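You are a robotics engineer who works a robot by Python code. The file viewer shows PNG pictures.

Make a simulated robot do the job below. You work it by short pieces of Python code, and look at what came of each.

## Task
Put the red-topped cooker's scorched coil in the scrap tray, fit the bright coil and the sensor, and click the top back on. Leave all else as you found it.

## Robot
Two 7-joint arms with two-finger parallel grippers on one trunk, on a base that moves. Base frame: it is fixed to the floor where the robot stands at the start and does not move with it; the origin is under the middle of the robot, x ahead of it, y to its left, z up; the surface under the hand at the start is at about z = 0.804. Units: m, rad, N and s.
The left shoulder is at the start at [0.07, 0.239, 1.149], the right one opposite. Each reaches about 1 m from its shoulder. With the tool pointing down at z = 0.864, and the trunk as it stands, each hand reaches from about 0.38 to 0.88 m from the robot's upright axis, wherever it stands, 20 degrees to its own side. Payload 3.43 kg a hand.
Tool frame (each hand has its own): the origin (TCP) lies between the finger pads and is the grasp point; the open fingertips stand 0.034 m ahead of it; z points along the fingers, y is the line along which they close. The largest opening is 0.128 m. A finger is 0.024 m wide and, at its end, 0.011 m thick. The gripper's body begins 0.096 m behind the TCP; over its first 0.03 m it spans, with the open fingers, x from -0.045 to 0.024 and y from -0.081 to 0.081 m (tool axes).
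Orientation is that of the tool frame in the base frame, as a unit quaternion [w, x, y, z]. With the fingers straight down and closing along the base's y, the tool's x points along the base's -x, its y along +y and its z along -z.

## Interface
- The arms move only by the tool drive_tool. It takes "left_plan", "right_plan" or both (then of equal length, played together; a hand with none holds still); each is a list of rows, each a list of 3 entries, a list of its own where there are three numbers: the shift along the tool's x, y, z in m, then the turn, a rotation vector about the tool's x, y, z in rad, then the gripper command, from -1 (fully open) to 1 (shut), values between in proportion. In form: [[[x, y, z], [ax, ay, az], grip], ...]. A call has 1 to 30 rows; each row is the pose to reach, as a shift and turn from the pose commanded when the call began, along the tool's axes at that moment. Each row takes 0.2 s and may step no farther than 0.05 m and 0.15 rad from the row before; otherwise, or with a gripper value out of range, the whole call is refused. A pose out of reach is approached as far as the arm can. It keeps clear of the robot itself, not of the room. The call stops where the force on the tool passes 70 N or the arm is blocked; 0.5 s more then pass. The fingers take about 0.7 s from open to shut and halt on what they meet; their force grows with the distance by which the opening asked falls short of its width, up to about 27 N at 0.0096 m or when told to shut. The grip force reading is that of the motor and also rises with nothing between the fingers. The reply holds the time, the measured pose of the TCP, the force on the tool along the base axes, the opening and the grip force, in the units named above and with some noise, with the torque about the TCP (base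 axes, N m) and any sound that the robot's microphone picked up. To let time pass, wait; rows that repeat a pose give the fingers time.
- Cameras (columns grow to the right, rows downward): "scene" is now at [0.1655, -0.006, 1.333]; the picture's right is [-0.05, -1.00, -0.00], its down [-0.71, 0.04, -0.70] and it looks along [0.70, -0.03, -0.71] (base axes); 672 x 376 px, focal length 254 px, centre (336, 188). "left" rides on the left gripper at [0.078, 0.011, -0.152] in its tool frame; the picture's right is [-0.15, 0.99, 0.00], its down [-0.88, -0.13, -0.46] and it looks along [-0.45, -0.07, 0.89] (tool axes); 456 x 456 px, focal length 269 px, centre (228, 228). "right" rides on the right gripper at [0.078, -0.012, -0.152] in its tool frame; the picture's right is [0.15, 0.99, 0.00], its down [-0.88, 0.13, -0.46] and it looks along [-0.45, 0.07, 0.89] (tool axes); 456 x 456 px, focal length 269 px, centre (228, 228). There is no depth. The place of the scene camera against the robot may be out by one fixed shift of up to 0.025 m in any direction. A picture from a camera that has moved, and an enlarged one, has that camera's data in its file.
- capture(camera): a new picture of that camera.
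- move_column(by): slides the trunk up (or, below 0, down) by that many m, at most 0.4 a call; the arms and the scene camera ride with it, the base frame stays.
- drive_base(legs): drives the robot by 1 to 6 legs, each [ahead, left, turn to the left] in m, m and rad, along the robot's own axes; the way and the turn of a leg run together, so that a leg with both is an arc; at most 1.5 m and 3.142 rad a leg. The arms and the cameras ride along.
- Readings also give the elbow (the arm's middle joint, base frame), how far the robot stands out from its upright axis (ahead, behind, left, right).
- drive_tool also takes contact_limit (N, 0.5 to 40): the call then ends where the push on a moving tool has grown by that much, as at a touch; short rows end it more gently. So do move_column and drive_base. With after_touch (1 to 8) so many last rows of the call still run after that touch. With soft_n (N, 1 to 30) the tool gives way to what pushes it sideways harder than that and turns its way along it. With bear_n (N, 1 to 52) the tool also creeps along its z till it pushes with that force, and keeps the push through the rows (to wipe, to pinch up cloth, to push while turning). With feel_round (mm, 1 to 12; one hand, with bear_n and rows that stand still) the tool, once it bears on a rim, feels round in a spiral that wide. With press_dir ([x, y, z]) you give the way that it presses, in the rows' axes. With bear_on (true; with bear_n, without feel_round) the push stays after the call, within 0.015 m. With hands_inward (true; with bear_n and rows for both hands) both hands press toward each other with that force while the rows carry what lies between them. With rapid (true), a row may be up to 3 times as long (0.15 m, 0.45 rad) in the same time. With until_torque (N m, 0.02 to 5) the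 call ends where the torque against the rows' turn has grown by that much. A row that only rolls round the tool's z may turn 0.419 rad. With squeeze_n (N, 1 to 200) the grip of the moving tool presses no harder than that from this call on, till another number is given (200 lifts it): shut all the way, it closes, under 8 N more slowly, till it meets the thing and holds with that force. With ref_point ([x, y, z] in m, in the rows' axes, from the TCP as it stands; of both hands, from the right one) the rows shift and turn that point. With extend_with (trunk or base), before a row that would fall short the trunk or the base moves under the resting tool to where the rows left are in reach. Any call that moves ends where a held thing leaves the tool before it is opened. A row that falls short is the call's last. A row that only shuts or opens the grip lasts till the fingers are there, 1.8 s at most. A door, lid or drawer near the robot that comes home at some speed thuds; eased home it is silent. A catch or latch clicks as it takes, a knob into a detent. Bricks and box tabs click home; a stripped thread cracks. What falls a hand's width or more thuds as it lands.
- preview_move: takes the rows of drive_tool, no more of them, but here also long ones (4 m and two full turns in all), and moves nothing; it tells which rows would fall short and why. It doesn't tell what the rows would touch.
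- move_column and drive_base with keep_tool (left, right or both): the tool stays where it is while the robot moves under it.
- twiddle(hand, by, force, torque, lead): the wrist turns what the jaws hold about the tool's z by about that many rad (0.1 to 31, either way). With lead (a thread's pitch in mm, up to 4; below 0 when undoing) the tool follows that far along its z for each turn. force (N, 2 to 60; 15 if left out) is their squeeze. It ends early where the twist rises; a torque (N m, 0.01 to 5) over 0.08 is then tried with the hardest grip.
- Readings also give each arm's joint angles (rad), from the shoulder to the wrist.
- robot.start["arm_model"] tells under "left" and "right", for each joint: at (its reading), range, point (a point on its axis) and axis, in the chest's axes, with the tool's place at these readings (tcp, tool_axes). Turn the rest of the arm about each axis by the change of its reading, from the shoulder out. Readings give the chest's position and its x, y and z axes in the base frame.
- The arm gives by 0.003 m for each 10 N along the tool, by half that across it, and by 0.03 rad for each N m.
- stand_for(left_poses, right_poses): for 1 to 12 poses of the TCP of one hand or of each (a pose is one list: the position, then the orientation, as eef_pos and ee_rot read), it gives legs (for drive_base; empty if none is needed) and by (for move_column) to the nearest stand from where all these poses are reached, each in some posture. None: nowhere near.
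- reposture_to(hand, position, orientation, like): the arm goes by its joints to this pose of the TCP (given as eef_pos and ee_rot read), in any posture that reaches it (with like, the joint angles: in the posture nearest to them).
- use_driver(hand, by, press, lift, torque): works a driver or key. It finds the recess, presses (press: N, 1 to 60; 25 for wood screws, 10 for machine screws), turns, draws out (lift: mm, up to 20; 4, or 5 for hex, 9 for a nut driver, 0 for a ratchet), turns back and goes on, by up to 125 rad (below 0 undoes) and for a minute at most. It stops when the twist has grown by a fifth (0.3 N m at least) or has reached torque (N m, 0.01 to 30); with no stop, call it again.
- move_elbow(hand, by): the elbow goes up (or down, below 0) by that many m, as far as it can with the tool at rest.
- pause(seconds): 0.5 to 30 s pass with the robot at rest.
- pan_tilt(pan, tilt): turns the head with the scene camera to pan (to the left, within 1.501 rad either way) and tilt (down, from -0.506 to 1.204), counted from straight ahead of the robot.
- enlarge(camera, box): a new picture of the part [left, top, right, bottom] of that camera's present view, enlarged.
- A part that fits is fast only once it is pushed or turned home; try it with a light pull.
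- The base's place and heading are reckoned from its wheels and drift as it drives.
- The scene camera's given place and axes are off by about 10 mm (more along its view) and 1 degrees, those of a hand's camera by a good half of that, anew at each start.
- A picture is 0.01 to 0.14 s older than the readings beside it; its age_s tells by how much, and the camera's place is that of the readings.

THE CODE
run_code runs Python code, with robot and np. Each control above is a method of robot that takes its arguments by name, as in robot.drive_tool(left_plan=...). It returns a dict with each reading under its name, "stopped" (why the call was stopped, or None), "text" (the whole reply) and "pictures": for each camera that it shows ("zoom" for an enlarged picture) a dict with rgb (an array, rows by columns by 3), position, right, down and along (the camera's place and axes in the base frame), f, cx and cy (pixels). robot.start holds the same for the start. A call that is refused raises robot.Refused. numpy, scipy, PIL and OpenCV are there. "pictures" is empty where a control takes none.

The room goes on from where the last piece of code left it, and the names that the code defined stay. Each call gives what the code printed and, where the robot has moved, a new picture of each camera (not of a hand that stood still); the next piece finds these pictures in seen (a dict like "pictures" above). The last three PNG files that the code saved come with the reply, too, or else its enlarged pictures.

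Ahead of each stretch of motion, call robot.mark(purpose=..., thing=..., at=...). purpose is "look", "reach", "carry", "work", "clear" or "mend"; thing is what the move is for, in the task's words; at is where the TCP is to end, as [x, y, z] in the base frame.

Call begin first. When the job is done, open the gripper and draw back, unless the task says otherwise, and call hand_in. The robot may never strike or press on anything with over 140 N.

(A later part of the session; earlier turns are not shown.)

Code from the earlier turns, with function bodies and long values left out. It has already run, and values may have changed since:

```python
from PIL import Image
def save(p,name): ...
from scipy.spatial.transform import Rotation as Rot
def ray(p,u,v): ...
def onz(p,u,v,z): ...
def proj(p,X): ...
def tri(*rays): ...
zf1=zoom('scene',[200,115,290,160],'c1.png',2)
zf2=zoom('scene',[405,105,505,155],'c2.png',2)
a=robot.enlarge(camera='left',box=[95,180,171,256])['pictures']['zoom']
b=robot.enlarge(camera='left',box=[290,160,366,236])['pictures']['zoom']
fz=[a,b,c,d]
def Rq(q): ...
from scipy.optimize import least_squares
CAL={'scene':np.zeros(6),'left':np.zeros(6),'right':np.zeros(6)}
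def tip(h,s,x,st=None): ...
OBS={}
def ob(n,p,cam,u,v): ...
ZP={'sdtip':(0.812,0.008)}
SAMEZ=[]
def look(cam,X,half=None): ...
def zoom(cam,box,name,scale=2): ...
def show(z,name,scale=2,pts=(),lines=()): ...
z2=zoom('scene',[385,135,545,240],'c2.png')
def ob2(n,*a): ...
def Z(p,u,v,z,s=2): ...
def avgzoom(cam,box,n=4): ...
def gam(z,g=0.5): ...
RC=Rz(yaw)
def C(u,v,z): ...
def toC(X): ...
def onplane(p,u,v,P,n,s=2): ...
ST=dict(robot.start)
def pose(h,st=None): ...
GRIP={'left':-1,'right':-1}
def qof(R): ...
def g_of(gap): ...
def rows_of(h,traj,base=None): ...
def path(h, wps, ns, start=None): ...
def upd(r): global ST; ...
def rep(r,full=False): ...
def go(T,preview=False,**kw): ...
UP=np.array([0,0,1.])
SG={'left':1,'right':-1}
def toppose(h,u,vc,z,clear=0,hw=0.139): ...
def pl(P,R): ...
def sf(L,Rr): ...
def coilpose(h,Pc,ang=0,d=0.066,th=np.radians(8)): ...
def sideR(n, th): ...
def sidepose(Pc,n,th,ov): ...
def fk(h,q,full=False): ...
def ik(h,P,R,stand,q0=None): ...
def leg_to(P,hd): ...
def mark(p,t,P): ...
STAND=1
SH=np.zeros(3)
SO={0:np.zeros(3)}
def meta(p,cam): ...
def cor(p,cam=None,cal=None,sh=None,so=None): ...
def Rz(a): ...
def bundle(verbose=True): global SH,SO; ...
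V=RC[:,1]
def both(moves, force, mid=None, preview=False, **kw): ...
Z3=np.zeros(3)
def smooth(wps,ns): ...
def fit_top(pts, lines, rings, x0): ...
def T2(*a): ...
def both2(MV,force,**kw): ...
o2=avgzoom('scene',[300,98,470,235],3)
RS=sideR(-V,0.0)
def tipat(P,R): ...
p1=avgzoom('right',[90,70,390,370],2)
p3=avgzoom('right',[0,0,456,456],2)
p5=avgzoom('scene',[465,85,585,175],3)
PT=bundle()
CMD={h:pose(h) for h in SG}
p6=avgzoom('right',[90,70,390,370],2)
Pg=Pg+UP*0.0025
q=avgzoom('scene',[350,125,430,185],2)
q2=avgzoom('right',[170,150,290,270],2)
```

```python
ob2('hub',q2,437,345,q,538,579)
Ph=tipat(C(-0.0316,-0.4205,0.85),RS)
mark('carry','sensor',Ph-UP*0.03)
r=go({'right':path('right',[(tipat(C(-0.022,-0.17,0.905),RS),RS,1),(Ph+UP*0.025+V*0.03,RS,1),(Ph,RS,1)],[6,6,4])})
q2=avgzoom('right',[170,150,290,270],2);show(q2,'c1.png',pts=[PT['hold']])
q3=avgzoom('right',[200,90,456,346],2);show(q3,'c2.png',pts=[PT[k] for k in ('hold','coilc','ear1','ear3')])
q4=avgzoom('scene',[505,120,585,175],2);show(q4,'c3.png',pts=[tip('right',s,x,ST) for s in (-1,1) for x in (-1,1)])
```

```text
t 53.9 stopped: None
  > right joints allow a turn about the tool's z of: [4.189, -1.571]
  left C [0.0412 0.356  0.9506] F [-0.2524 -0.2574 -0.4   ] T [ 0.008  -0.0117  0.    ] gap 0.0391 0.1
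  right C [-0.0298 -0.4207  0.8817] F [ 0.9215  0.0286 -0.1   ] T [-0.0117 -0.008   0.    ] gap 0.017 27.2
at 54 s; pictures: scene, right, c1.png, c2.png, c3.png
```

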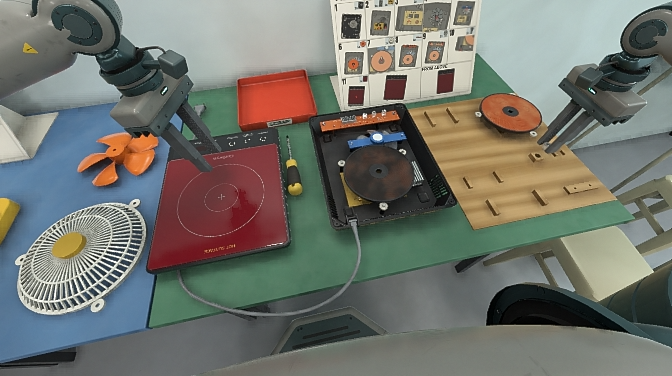

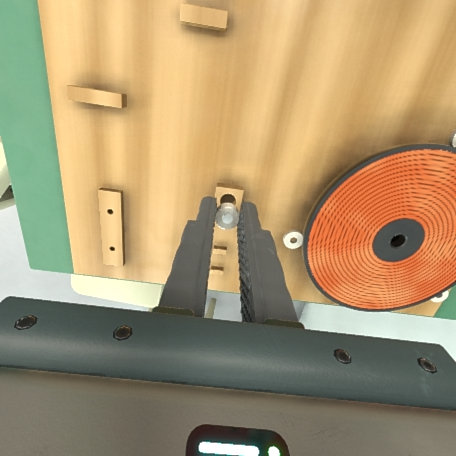

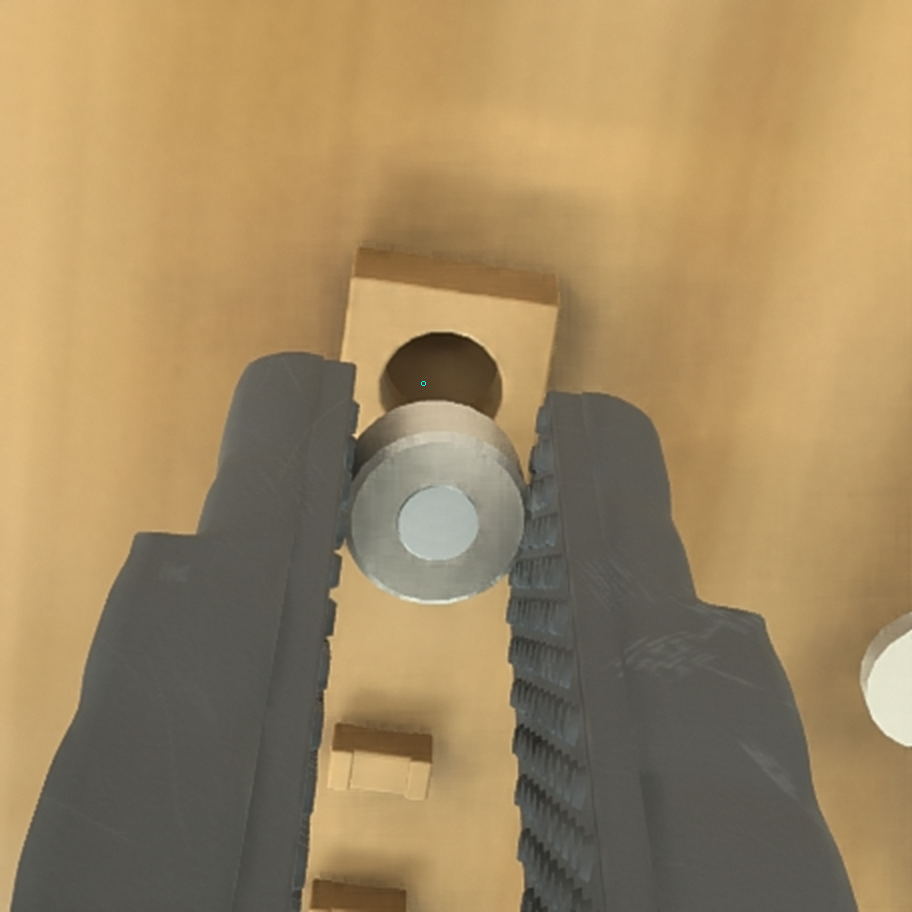

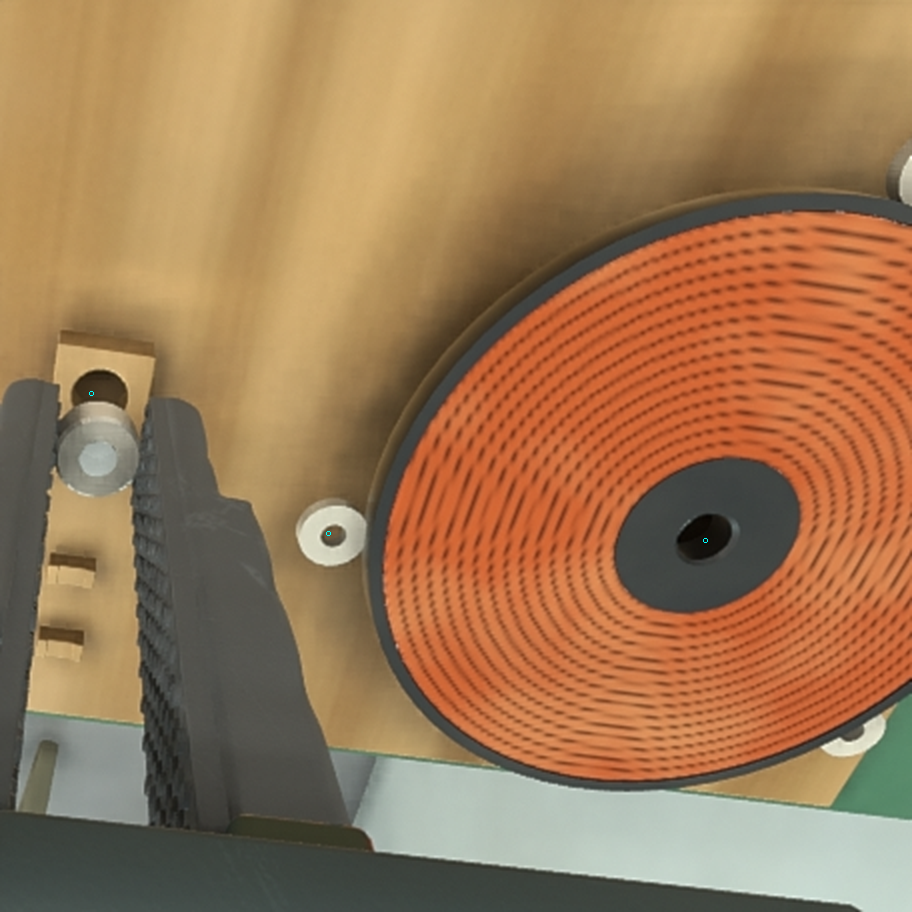

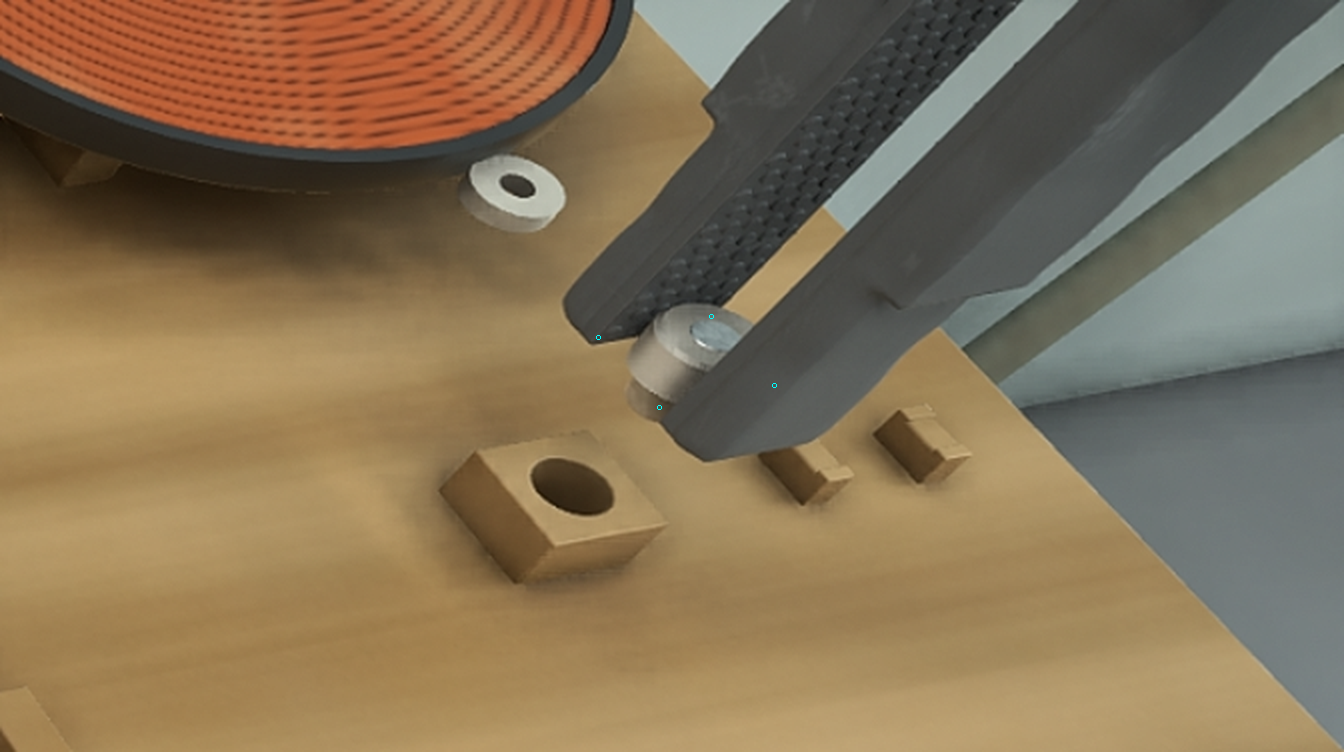

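```python
ob2('hold',q2,441,386,q4,572,486);ob2('coilc',q3,708,537);ob2('ear3',q3,333,535.5,q4,517,185);ob2('ear2',q3,853,735,p5,570,84,zf2,650,381)
PT=bundle()
for k in ('hub','coilc','ear1','ear2','ear3','hold'): print(k,toC(PT[k]))
print('hole',T2(q2,441,386,q4,572,486),'sensor top',T2(q2,438,523,q4,714,335),'tcp',toC(pose('right')[0]),RC.T@pose('right')[1][:,2])
def ang(a,c): d=toC(PT[a])-toC(PT[c]);return round(np.degrees(np.arctan2(d[1],d[0])),1),round(np.hypot(d[0],d[1]),4)
print([ang(a,'hub') for a in ('earL','earR','earN')],[ang(a,'coilc') for a in ('ear1','ear2','ear3')])
```

```text
cost 126.99125583284577 353 worst [('fixright', np.float64(-3.2)), ('fixright', np.float64(-2.6)), ('fixright', np.float64(-2.5)), ('fixleft', np.float64(-2.5))]
{'scene': array([ 0.0085, -0.0111,  0.0124,  0.0153,  0.0143,  0.0009]), 'left': array([-0.0068, -0.0033, -0.0073,  0.0019, -0.0007,  0.001 ]), 'right': array([ 0.0061, -0.0066,  0.0014,  0.0025, -0.0044,  0.0002])} [ 0.0004 -0.0074  0.0171] {0: array([-0.0011,  0.0008, -0.0002])}
hub [-0.0166  0.0014  0.8501]
coilc [ 0.1203 -0.4293  0.83  ]
ear1 [ 0.1379 -0.3436  0.8229]
ear2 [ 0.1934 -0.4869  0.8225]
ear3 [ 0.0321 -0.4442  0.8261]
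hold [-0.0297 -0.4209  0.8139]
hole (array([-0.0299, -0.4208,  0.8143]), [0.0004, 0.0004]) sensor top (array([-0.0301, -0.4188,  0.8558]), [0.0003, 0.0003]) tcp [-0.0298 -0.4207  0.8817] [-0.0015 -0.0013 -1.    ]
[(np.float64(59.8), np.float64(0.0878)), (np.float64(-58.5), np.float64(0.0888)), (np.float64(169.9), np.float64(0.089))] [(np.float64(78.4), np.float64(0.0875)), (np.float64(-38.2), np.float64(0.093)), (np.float64(-170.4), np.float64(0.0895))]
at 54 s; pictures: none, as the robot has not moved
```

```python
Pn=CMD['right'][0]+RC@np.array([0.0002,-0.0013,-0.0318])
mark('carry','sensor',Pn)
r=go({'right':path('right',[(Pn+UP*0.012,RS,1),(Pn,RS,1)],[4,5])},contact_limit=5)
q2=avgzoom('right',[170,150,290,270],2);show(q2,'c1.png',pts=[PT['hold']])
q4=avgzoom('scene',[505,120,585,175],2);show(q4,'c3.png')
```

```text
t 56.2 stopped: None
  > right joints allow a turn about the tool's z of: [4.189, -1.571]
  left C [0.0412 0.356  0.9506] F [ 0.2524  0.2574 -0.4   ] T [0.0566 0.03   0.01  ] gap 0.0391 0.1
  right C [-0.0307 -0.4219  0.8517] F [0.2151 0.0609 0.9   ] T [ 0.0295 -0.0056  0.01  ] gap 0.017 27.0
at 56 s; pictures: scene, right, c1.png, c3.png
```

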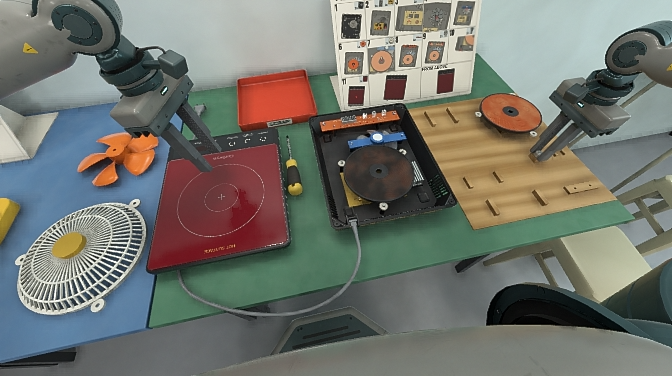

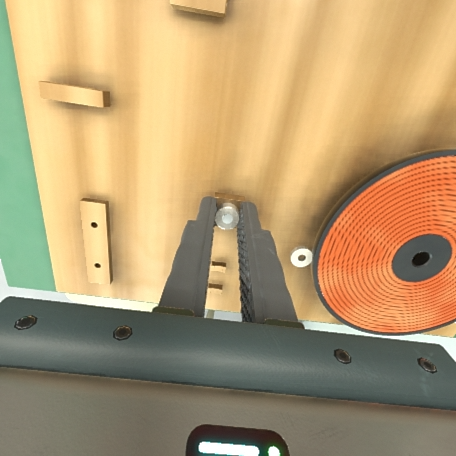

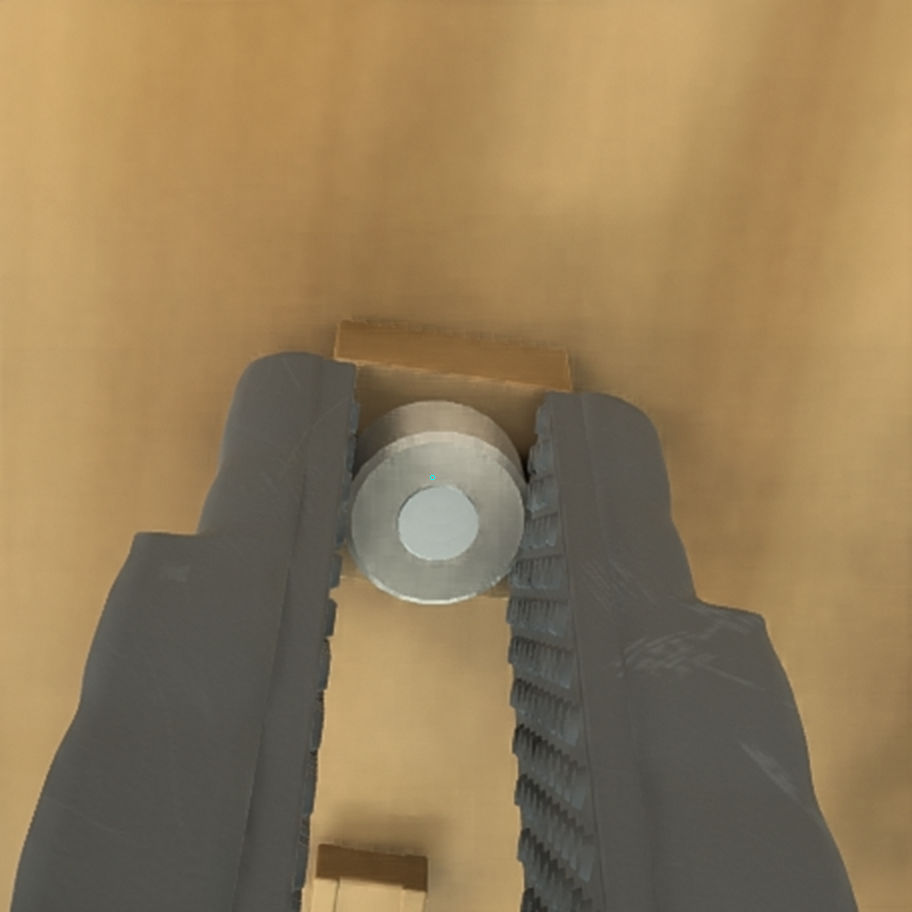

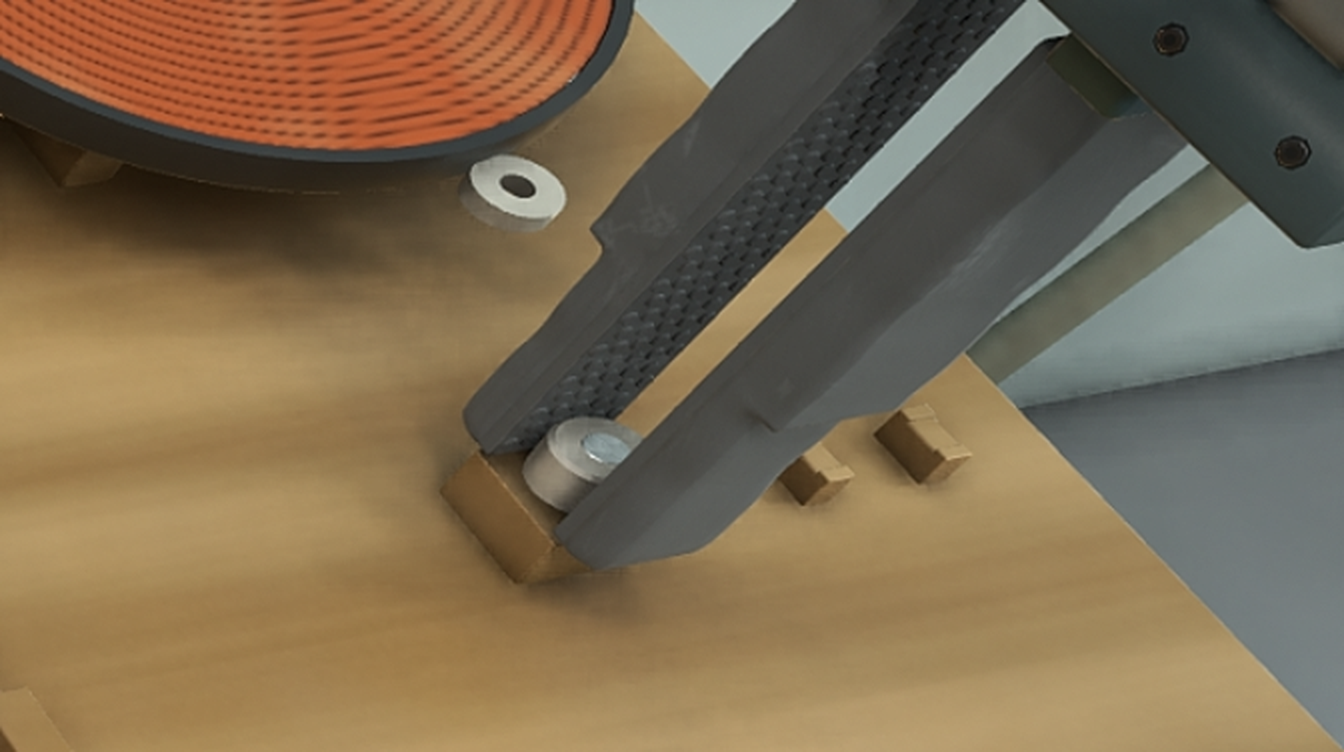

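```python
TE=np.radians(16)
def earpose(E,Cc,dz=0,out=0):
    n=np.array(E)-np.array(Cc);n[2]=0;n/=np.linalg.norm(n);R=sideR(n,TE)
    return np.array(E)+n*out+UP*(dz-0.002)-R@np.array([0.0055,0,0.0295]),R
EAR={'left':PT['earL'],'right':PT['earR']}
GE=g_of(0.028)
Pr=CMD['right'][0]
T={'right':[(Pr,RS,GE)]*2,'left':[(*CMD['left'],GRIP['left'])]*2}
GRIP['right']=GE
pre={h:earpose(EAR[h],PT['hub'],0.03,0.002) for h in SG}
T['right']+=path('right',[(Pr+UP*0.04,RS,GE),(C(0.0,-0.3,0.935),Rot.from_rotvec(0.35*Rot.from_matrix(pre['right'][1]@RS.T).as_rotvec()).as_matrix()@RS,GE),(*pre['right'],GE)],[3,5,9])
T['left']+=path('left',[(*pre['left'],GE)],[17])
go(T,preview=True)
mark('reach','scorched coil',pre['right'][0])
r=go(T)
a1=avgzoom('left',[130,100,330,300],2);show(a1,'c1.png',pts=[PT['earL']]+[tip('left',s,1,ST) for s in (-1,1)])
a2=avgzoom('right',[130,100,330,300],2);show(a2,'c2.png',pts=[PT['earR']]+[tip('right',s,1,ST) for s in (-1,1)])
```

```text
every row is in reach
t 61.4 stopped: None
  > left joints allow a turn about the tool's z of: [2.443, -3.491]
  > right joints allow a turn about the tool's z of: [4.189, -1.745]
  left C [0.0378 0.0898 0.8993] F [-0.2624  0.7623 -0.5   ] T [ 0.0271  0.0356 -0.03  ] gap 0.0272 0.1
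  right C [ 0.0372 -0.087   0.9006] F [-0.2761  0.1542  0.3   ] T [ 0.0491 -0.0093  0.    ] gap 0.0284 0.0
at 61 s; pictures: scene, right, left, c1.png, c2.png
```

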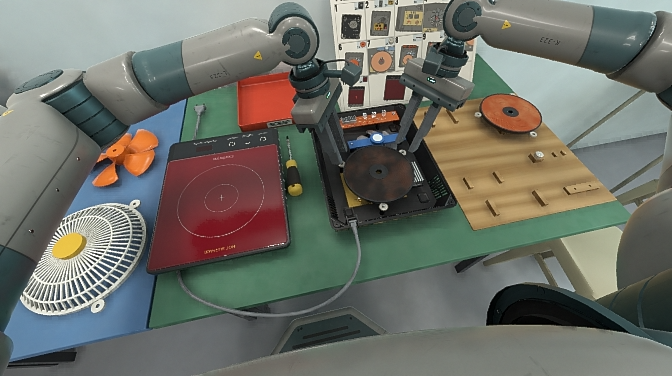

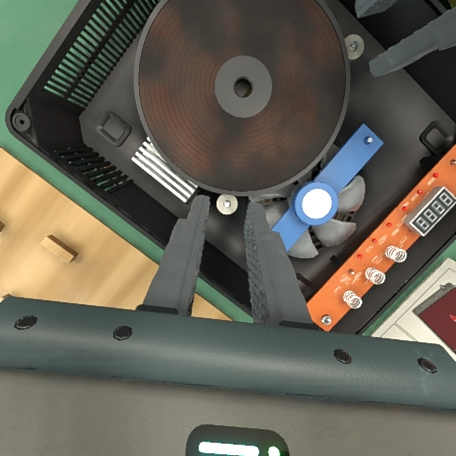

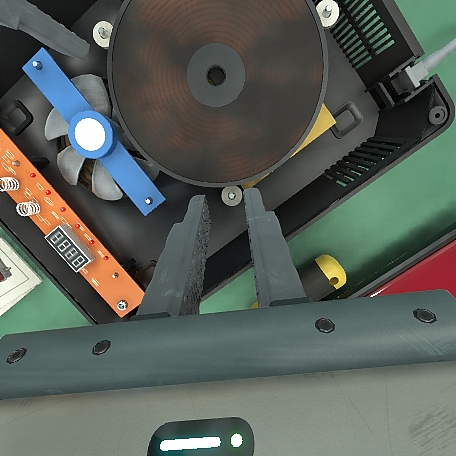

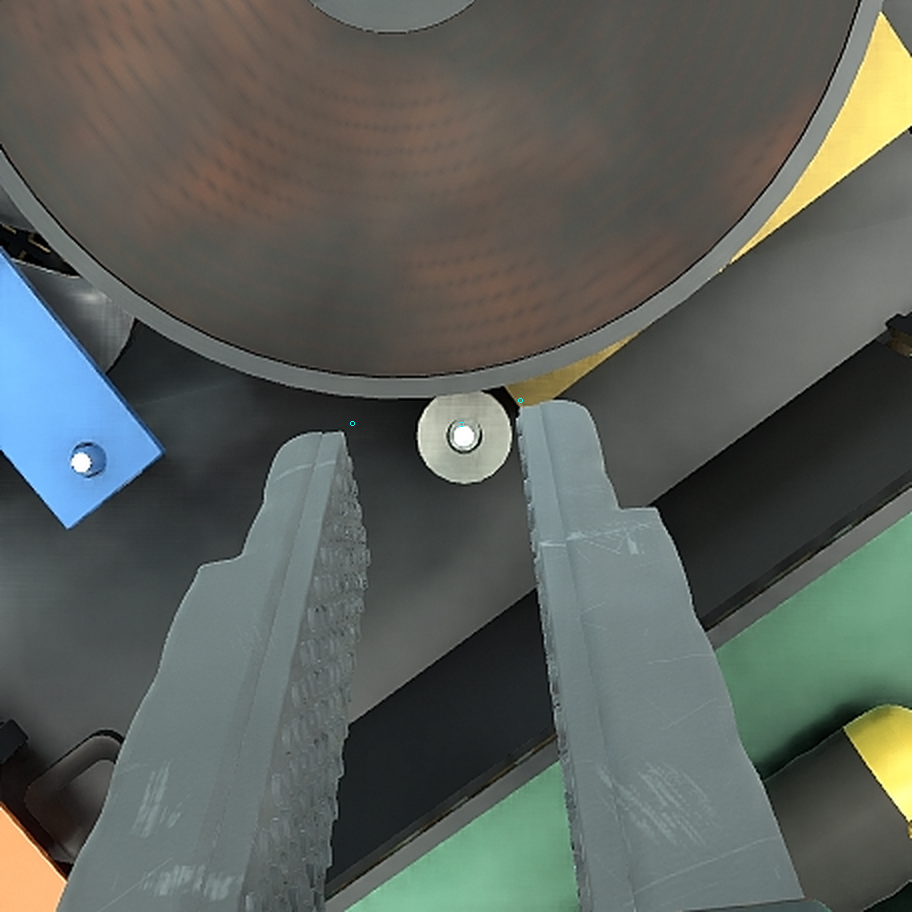

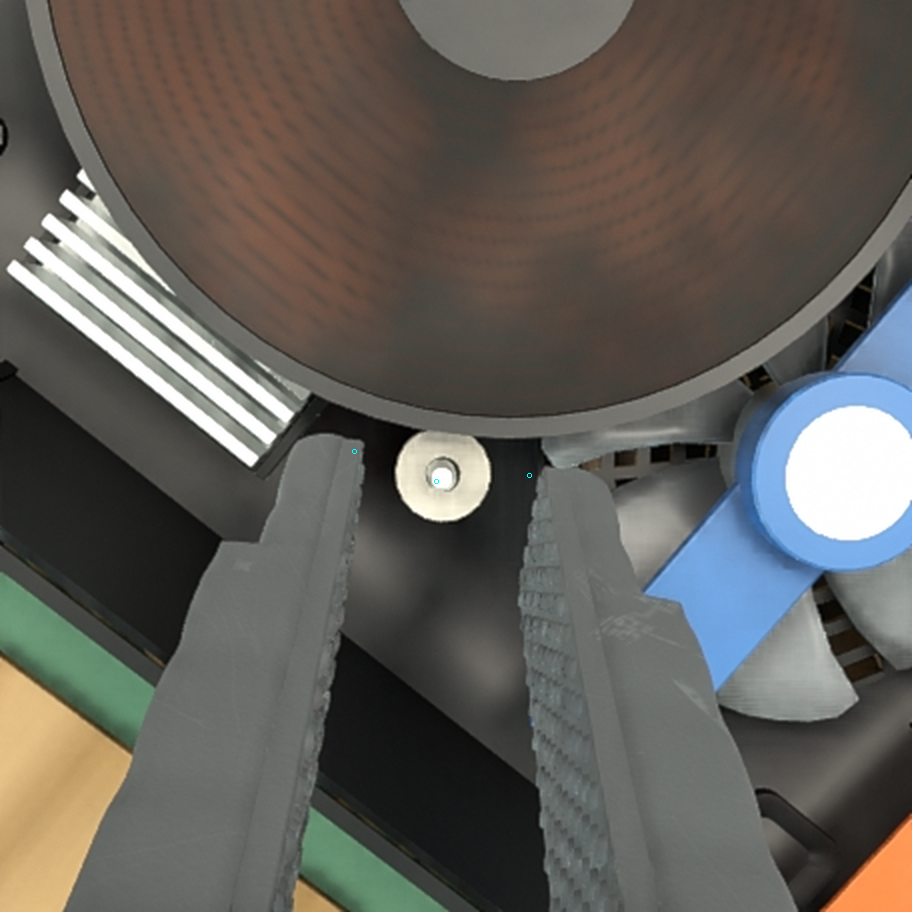

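```python
a3=avgzoom('left',[0,0,456,456],3);a4=avgzoom('right',[0,0,456,456],3)
show(gam(a3,0.7),'c1.png');show(gam(a4,0.7),'c2.png');STA=dict(ST)
```

```text
at 61 s; pictures: c1.png, c2.png
```

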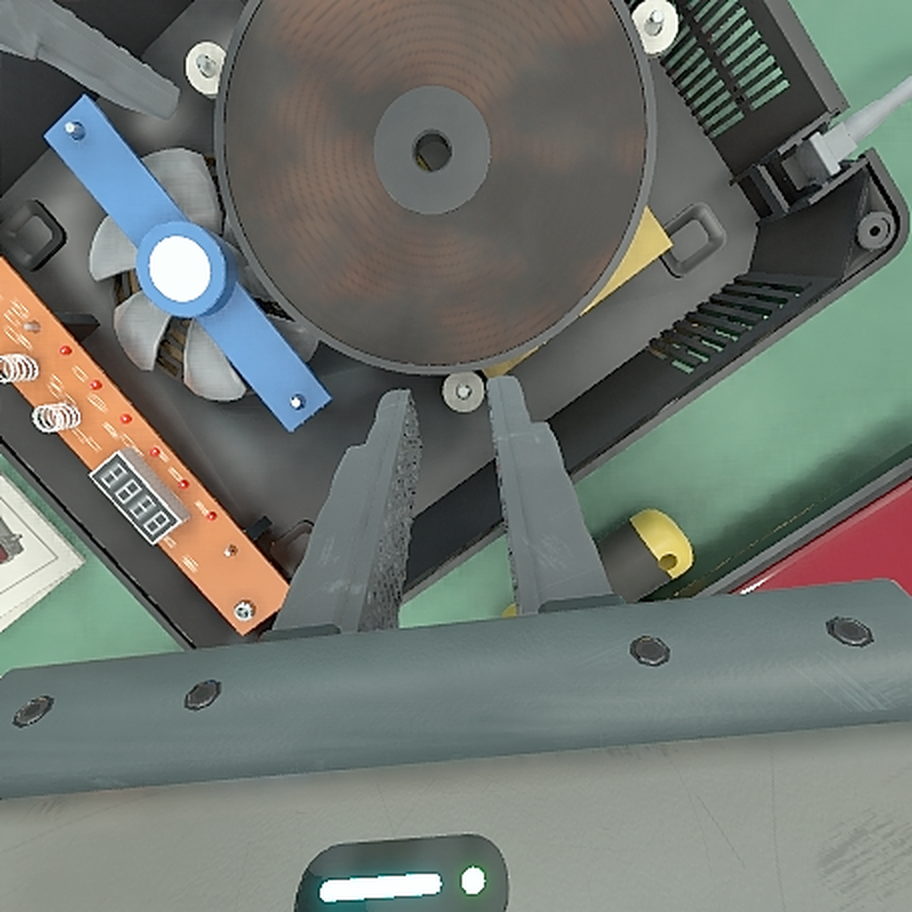

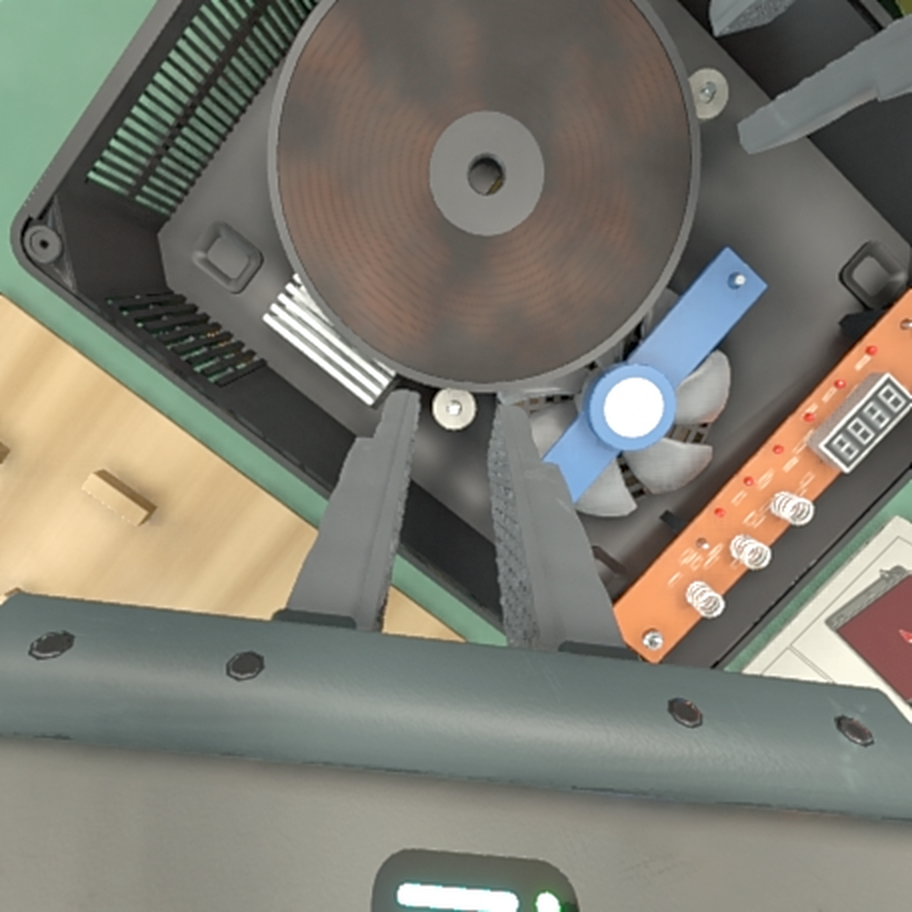

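```python
ob2('earL',a1,464,436.5,a4,708,93,p6,667,134);ob2('earR',a2,443,474.5,a3,206,68);ob2('earN',a3,654,25,p6,67,318)
ob2('hub',a3,432.5,150,a4,486,174);ob2('motor',a3,180,268,a4,633,408,p6,773,581)
ob2('blue1',a1,163,452,a4,728,246,p6,808,300);ob2('blue2',a1,68,529,a4,768,286,p6,907,315);ob2('pcb1',a3,673,243,p6,209,28)
ob2('scrR',a4,652,639);ob2('bossNR',a4,43,244);ob2('bossNL',a3,875.5,231,o2,413,692);ob2('scrL',a3,244,610,o2,341,142);ob2('bossFR',p3,782,660,o2,763,44);ob2('hs1',a2,251,466)
ob2('led1',a3,212,516,a4,872,350,o2,432,157,p3,868,331);ob2('led6',a3,66,350,a4,719,512,o2,613,128,p3,778,513)
FIX2=[]
for p,cam,h,s,x,u,v,st in [(*k,robot.start) for k in [(a,'left','left',-1,1,265,141),(b,'left','left',1,1,142,121),(fz[0],'left','left',-1,-1,317,303),(fz[1],'left','left',1,-1,140,296),
  (fz[2],'right','right',-1,1,281,135),(fz[2],'right','right',-1,-1,283,309),(fz[3],'right','right',1,1,175,128),(fz[3],'right','right',1,-1,125,290),
  (zf1,'scene','left',1,-1,317/2,462/2),(zf1,'scene','left',1,1,277/2,548/2),(zf1,'scene','left',-1,1,1108/2,513/2),
  (zf2,'scene','right',-1,-1,1040/2,427/2),(zf2,'scene','right',-1,1,1118/2,517/2),(zf2,'scene','right',1,1,181/2,556/2)]]+[(*k,STA) for k in [
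  (a1,'left','left',-1,1,344/2,432/2),(a1,'left','left',1,1,519/2,407/2),(a2,'right','right',-1,1,363/2,441/2),(a2,'right','right',1,1,543/2,467/2)]]:
    m=meta(p,cam);m['stand']=0 if st is robot.start else 1
    FIX2.append((m,*pose(h,st),s,x,st[h+'_finger_gap'],u,v))
FG=np.array([0.0114,0,0,0.034])
def bundle():
    global SH,SO,FG
    names=[n for n in OBS if len(OBS[n])>1];cams=list(CAL);k=25+3*STAND
    X0=[tri(*[ray(cor(p),u,v) for p,u,v in OBS[n]])[0] for n in names];lab=[]
    def f(x):
        cal={c:x[6*i:6*i+6] for i,c in enumerate(cams)};sh=x[18:21];fg=x[21:25];so=dict(enumerate(x[25:k].reshape(-1,3)));X=dict(zip(names,x[k:].reshape(-1,3)));r=[];lab.clear()
        for p,P,R,s,xx,gap,u,v in FIX2:
            r+=list((proj(cor(p,cal=cal,sh=sh,so={}),P+R@[xx*fg[0]+fg[1],s*(gap/2+fg[2]),fg[3]])-[u,v])/p['f']/0.002);lab.extend(['fix'+p['cam']]*2)
        for n in names:
            for p,u,v in OBS[n]: r+=list((proj(cor(p,cal=cal,sh=sh,so=so),X[n])-[u,v])/p['f']/0.0015);lab.extend([n+p['cam']+str(p['stand'])]*2)
            if n in ZP: r.append((X[n][2]-ZP[n][0])/ZP[n][1]);lab.append('z'+n)
        for g in SAMEZ:
            m=np.mean([X[n][2] for n in g]); r+=[(X[n][2]-m)/0.0005 for n in g]
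        for c in cams: r+=list(cal[c][:3]/(0.017 if c=='scene' else 0.01))+list(cal[c][3:]/(0.01 if c=='scene' else 0.006))
        r+=list(sh/0.015)+list((fg-[0.0114,0,0,0.034])/[0.001,0.001,0.001,0.002])
        for s_ in so.values(): r+=list(s_/[0.005,0.005,0.008])
        return np.array(r)
    s=least_squares(f,np.r_[np.concatenate([CAL[c] for c in cams]),SH,FG,np.concatenate([SO.get(i,np.zeros(3)) for i in range(STAND)]),np.ravel(X0)],max_nfev=5)
    for i,c in enumerate(cams): CAL[c]=s.x[6*i:6*i+6].copy()
    SH=s.x[18:21].copy();FG=s.x[21:25].copy();SO=dict(enumerate(s.x[25:k].reshape(-1,3).copy()))
    print('cost',s.cost,len(s.fun),'worst',[(lab[i] if i<len(lab) else i,round(float(s.fun[i]),1)) for i in np.argsort(-np.abs(s.fun))[:6]]);print(CAL,SH,FG,SO)
    return dict(zip(names,s.x[k:].reshape(-1,3)))
SAMEZ+=[['earL','earR','earN'],['bossNR','bossNL','bossFR'],['ear1','ear2','ear3']]
import time;t0=time.time()
PT=bundle();print(time.time()-t0)
for k in ('sens','hub','earL','earN','earR','bossNR','bossNL','bossFR','scrL','scrR','hs1','cross','coilc','ear1','ear2','ear3','hold','b_nl'): print(k,toC(PT[k]))
print([ang(a_,'hub') for a_ in ('earL','earR','earN')],[ang(a_,'coilc') for a_ in ('ear1','ear2','ear3')])
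ze=PT['earL'][2]
print(toC(Z(a1,464,436.5,ze)),toC(Z(a2,443,474.5,ze)))
for h in SG: print(h,RC.T@(pose(h)[0]-CMD[h][0]),RC.T@Rot.from_matrix(pose(h)[1]@CMD[h][1].T).as_rotvec())
```

```text
cost 231.2900048015607 448 worst [('fixright', -4.7), ('blue1right1', -3.7), ('blue1right1', 3.6), ('fixright', -3.4), ('earLright1', -3.2), ('cr5left1', 3.1)]
{'scene': array([ 0.0126, -0.0087,  0.0125,  0.013 ,  0.0137, -0.0034]), 'left': array([-0.0091, -0.0078, -0.0074,  0.0035,  0.0001, -0.0052]), 'right': array([ 0.007 , -0.005 , -0.0003,  0.0021, -0.002 , -0.0064])} [ 0.0004 -0.0076  0.0165] [ 0.0119 -0.0006  0.0009  0.0308] {0: array([-0.0004,  0.0002,  0.0008])}
4.482125759124756
sens [-0.017   0.0018  0.8656]
hub [-0.017   0.002   0.8563]
earL [0.0274 0.0791 0.8516]
earN [-0.1045  0.0178  0.8519]
earR [ 0.0305 -0.0738  0.8521]
bossNR [-0.1267 -0.1237  0.8582]
bossNL [-0.1265  0.1239  0.858 ]
bossFR [ 0.1865 -0.1246  0.8582]
scrL [0.1651 0.0972 0.8564]
scrR [ 0.1653 -0.0967  0.8555]
hs1 [ 0.0027 -0.0957  0.8438]
cross [-0.0022  0.0006  0.8732]
coilc [ 0.1194 -0.4277  0.8378]
ear1 [ 0.1358 -0.3416  0.8318]
ear2 [ 0.1906 -0.4837  0.8319]
ear3 [ 0.0322 -0.4438  0.832 ]
hold [-0.0299 -0.4202  0.8201]
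b_nl [-0.1792 -0.1715  0.8056]
[(np.float64(60.1), np.float64(0.089)), (np.float64(-57.9), np.float64(0.0894)), (np.float64(169.7), np.float64(0.089))] [(np.float64(79.2), np.float64(0.0877)), (np.float64(-38.2), np.float64(0.0906)), (np.float64(-169.5), np.float64(0.0886))]
[0.0279 0.0797 0.8516] [ 0.0305 -0.0737  0.8516]
left [ 0.0024 -0.0008 -0.001 ] [ 0.0007 -0.0025  0.0084]
right [-0.0007  0.0005 -0.0001] [-0.0034 -0.0012  0.0043]
at 61 s; pictures: none, as the robot has not moved
```

```python
ZP['hub']=(0.8537,0.0003)
PT=bundle()
for k in ('sens','hub','earL','earN','earR','bossNR','bossNL','bossFR','hs1','cross','coilc','ear1','ear2','ear3','hold','b_nl'): print(k,toC(PT[k]))
ze=PT['earL'][2]
EAR={'left':Z(a1,464,436.5,ze),'right':Z(a2,443,474.5,ze)};print({h:toC(EAR[h]) for h in SG})
def earpose(E,Cc,dz=0,out=0):
    n=np.array(E)-np.array(Cc);n[2]=0;n/=np.linalg.norm(n);R=sideR(n,TE)
    return np.array(E)+n*out+UP*(dz-0.002)-R@np.array([0.0045,0,0.027]),R
CMD={h:pose(h) for h in SG}
T={h:path(h,[(*earpose(EAR[h],PT['hub']),GE)],[8]) for h in SG}
mark('reach','scorched coil',T['right'][-1][0])
r=go(T,contact_limit=6)
for h in SG: P,R=pose(h);print(h,'ear in tool',R.T@(EAR[h]-UP*0.002-P))
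b1=avgzoom('left',[170,150,290,270],2);b2=avgzoom('right',[170,150,290,270],2)
Image.fromarray(np.hstack([b1['rgb'],b2['rgb']])).save('c1.png')
q=avgzoom('scene',[325,130,425,200],2);show(gam(q,0.7),'c2.png')
```

```text
cost 237.3869113015079 449 worst [('fixright', -4.5), ('blue1right1', -3.8), ('blue1right1', 3.7), ('fixright', -3.5), ('earLright1', -3.3), ('cr5left1', 3.3)]
{'scene': array([ 0.0115, -0.0089,  0.0124,  0.0131,  0.0132, -0.0025]), 'left': array([-0.0078, -0.0076, -0.0074,  0.0035, -0.0002, -0.0033]), 'right': array([ 0.0077, -0.0051, -0.0004,  0.0021, -0.0023, -0.0046])} [ 0.0002 -0.0076  0.0158] [ 0.0119 -0.0008  0.0008  0.0323] {0: array([-0.0005,  0.0002,  0.0007])}
sens [-0.017   0.0016  0.8638]
hub [-0.0171  0.0017  0.8541]
earL [0.0272 0.0789 0.8503]
earN [-0.1044  0.0177  0.8505]
earR [ 0.0304 -0.0736  0.8508]
bossNR [-0.1266 -0.1236  0.8567]
bossNL [-0.1265  0.1237  0.8565]
bossFR [ 0.186  -0.1244  0.8567]
hs1 [ 0.0027 -0.0956  0.8423]
cross [-0.002   0.0005  0.8713]
coilc [ 0.1197 -0.4282  0.8355]
ear1 [ 0.1359 -0.3418  0.8297]
ear2 [ 0.1908 -0.4841  0.8297]
ear3 [ 0.0323 -0.4442  0.8299]
hold [-0.0299 -0.4205  0.8182]
b_nl [-0.1793 -0.1715  0.8045]
{'left': array([0.0278, 0.0795, 0.8503]), 'right': array([ 0.0303, -0.0735,  0.8503])}
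t 63.5 stopped: None
  > left joints allow a turn about the tool's z of: [2.269, -3.491]
  > right joints allow a turn about the tool's z of: [4.189, -1.745]
  left C [0.0347 0.0898 0.8751] F [ 0.2674 -1.2722  0.1   ] T [ 0.0098 -0.0019  0.    ] gap 0.0272 0.1
  right C [ 0.0372 -0.0836  0.8714] F [-0.6504  0.3271 -0.4   ] T [ 0.0351  0.0239 -0.01  ] gap 0.0284 0.1
left ear in tool [0.0045 0.0006 0.0291]
right ear in tool [ 0.0054 -0.0005  0.0256]
at 64 s; pictures: scene, right, left, c1.png, c2.png
```

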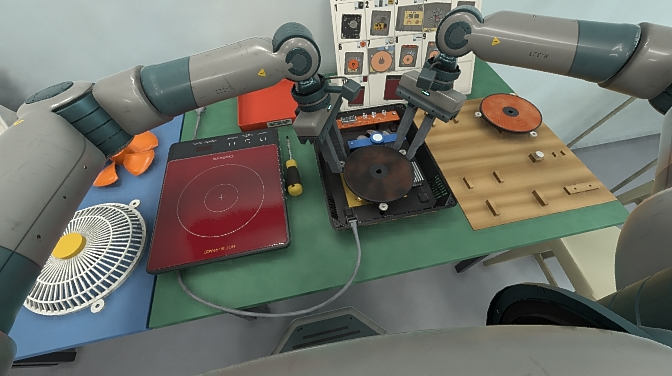

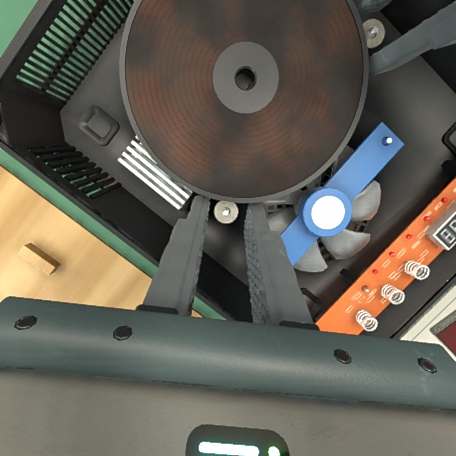

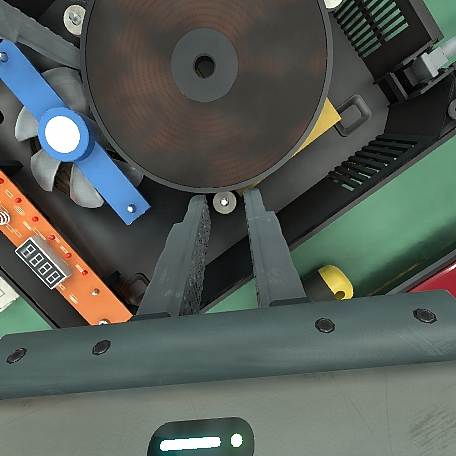

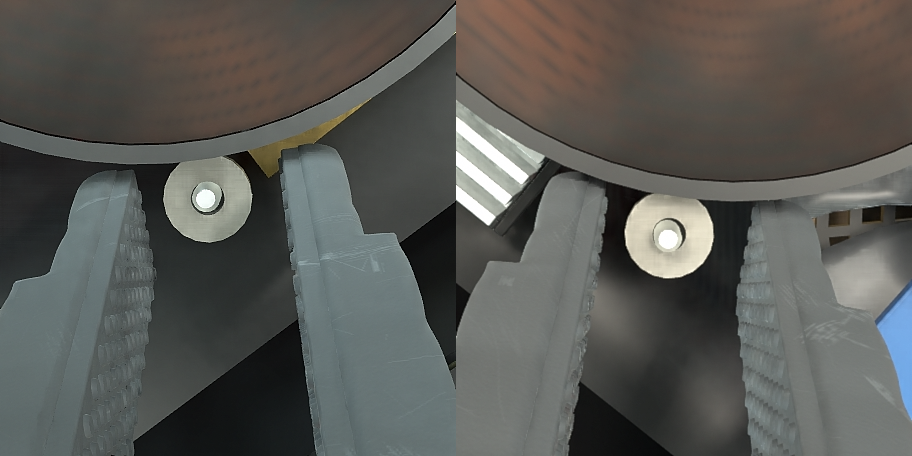

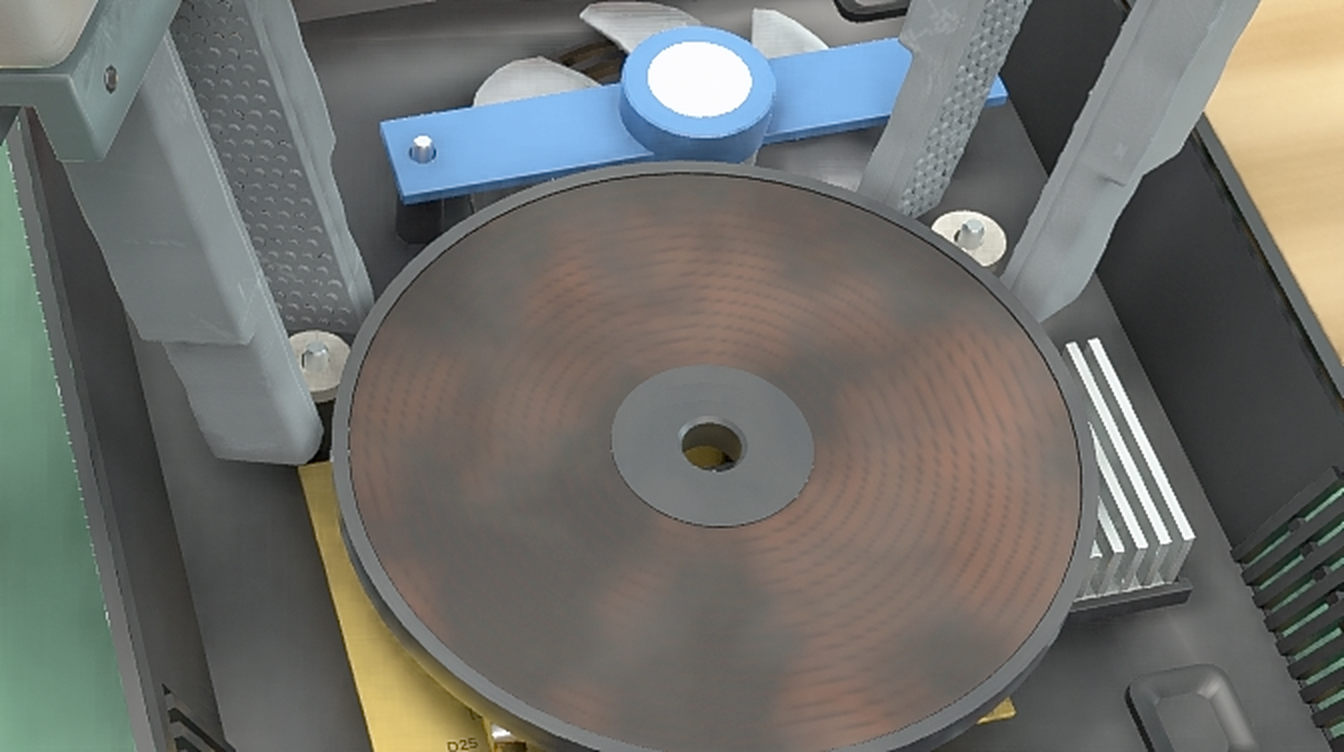

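```python
Pl=CMD['left'][0]-UP*0.003
T={'left':[(Pl,CMD['left'][1],GE),(Pl,CMD['left'][1],GE),(Pl,CMD['left'][1],1)],'right':[(*CMD['right'],GE),(*CMD['right'],GE),(*CMD['right'],1)]}
r=go(T)
OLDG={h:pose(h) for h in SG}
def shift2(wps,ns,about=None,g=None):
    M=smooth(wps,ns);T={}
    for h in SG:
        P,R=CMD[h];A=P if about is None else about
        T[h]=[(A+s+Rot.from_rotvec(w).apply(P-A),Rot.from_rotvec(w).as_matrix()@R,GRIP[h] if g is None else g) for s,w in M]
    return T
if all(0.012<ST[h+'_finger_gap']<0.02 for h in SG):
    OLDP={h:avgzoom(h,[0,0,456,456],2) for h in SG}
    mark('work','scorched coil',CMD['right'][0]+UP*0.02)
    r=go(shift2([(UP*0.008,Z3),(UP*0.022,Z3)],[4,4]),contact_limit=20)
    q=avgzoom('scene',[325,125,435,220],2);show(gam(q,0.7),'c2.png')
```

```text
t 64.6 stopped: None
  > left joints allow a turn about the tool's z of: [2.269, -3.491]
  > right joints allow a turn about the tool's z of: [4.189, -1.745]
  left C [0.0351 0.0904 0.8698] F [ 0.1119  0.5895 -0.1   ] T [-0.0252 -0.0257  0.06  ] gap 0.0158 26.7
  right C [ 0.0369 -0.0841  0.8712] F [-1.5706 -1.8393  1.5   ] T [-0.0276  0.0154  0.01  ] gap 0.016 27.4
t 66.8 stopped: stopped in row 8 (left hand): the held thing left the tool; the commanded pose is now the measured one
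  > left joints allow a turn about the tool's z of: [2.443, -3.491]
  > right joints allow a turn about the tool's z of: [4.189, -1.745]
  > stopped in row 8 (left hand): the held thing left the tool; the commanded pose is now the measured one
  left C [0.0343 0.0912 0.8925] F [0.8233 0.0473 0.5   ] T [ 0.0061 -0.0215 -0.01  ] gap 0.0002 20.3
  right C [ 0.0376 -0.0834  0.8938] F [ 0.0796 -0.1169 -0.1   ] T [-0.0271 -0.0356 -0.04  ] gap 0.0 19.8
at 67 s; pictures: scene, right, left, c2.png
```

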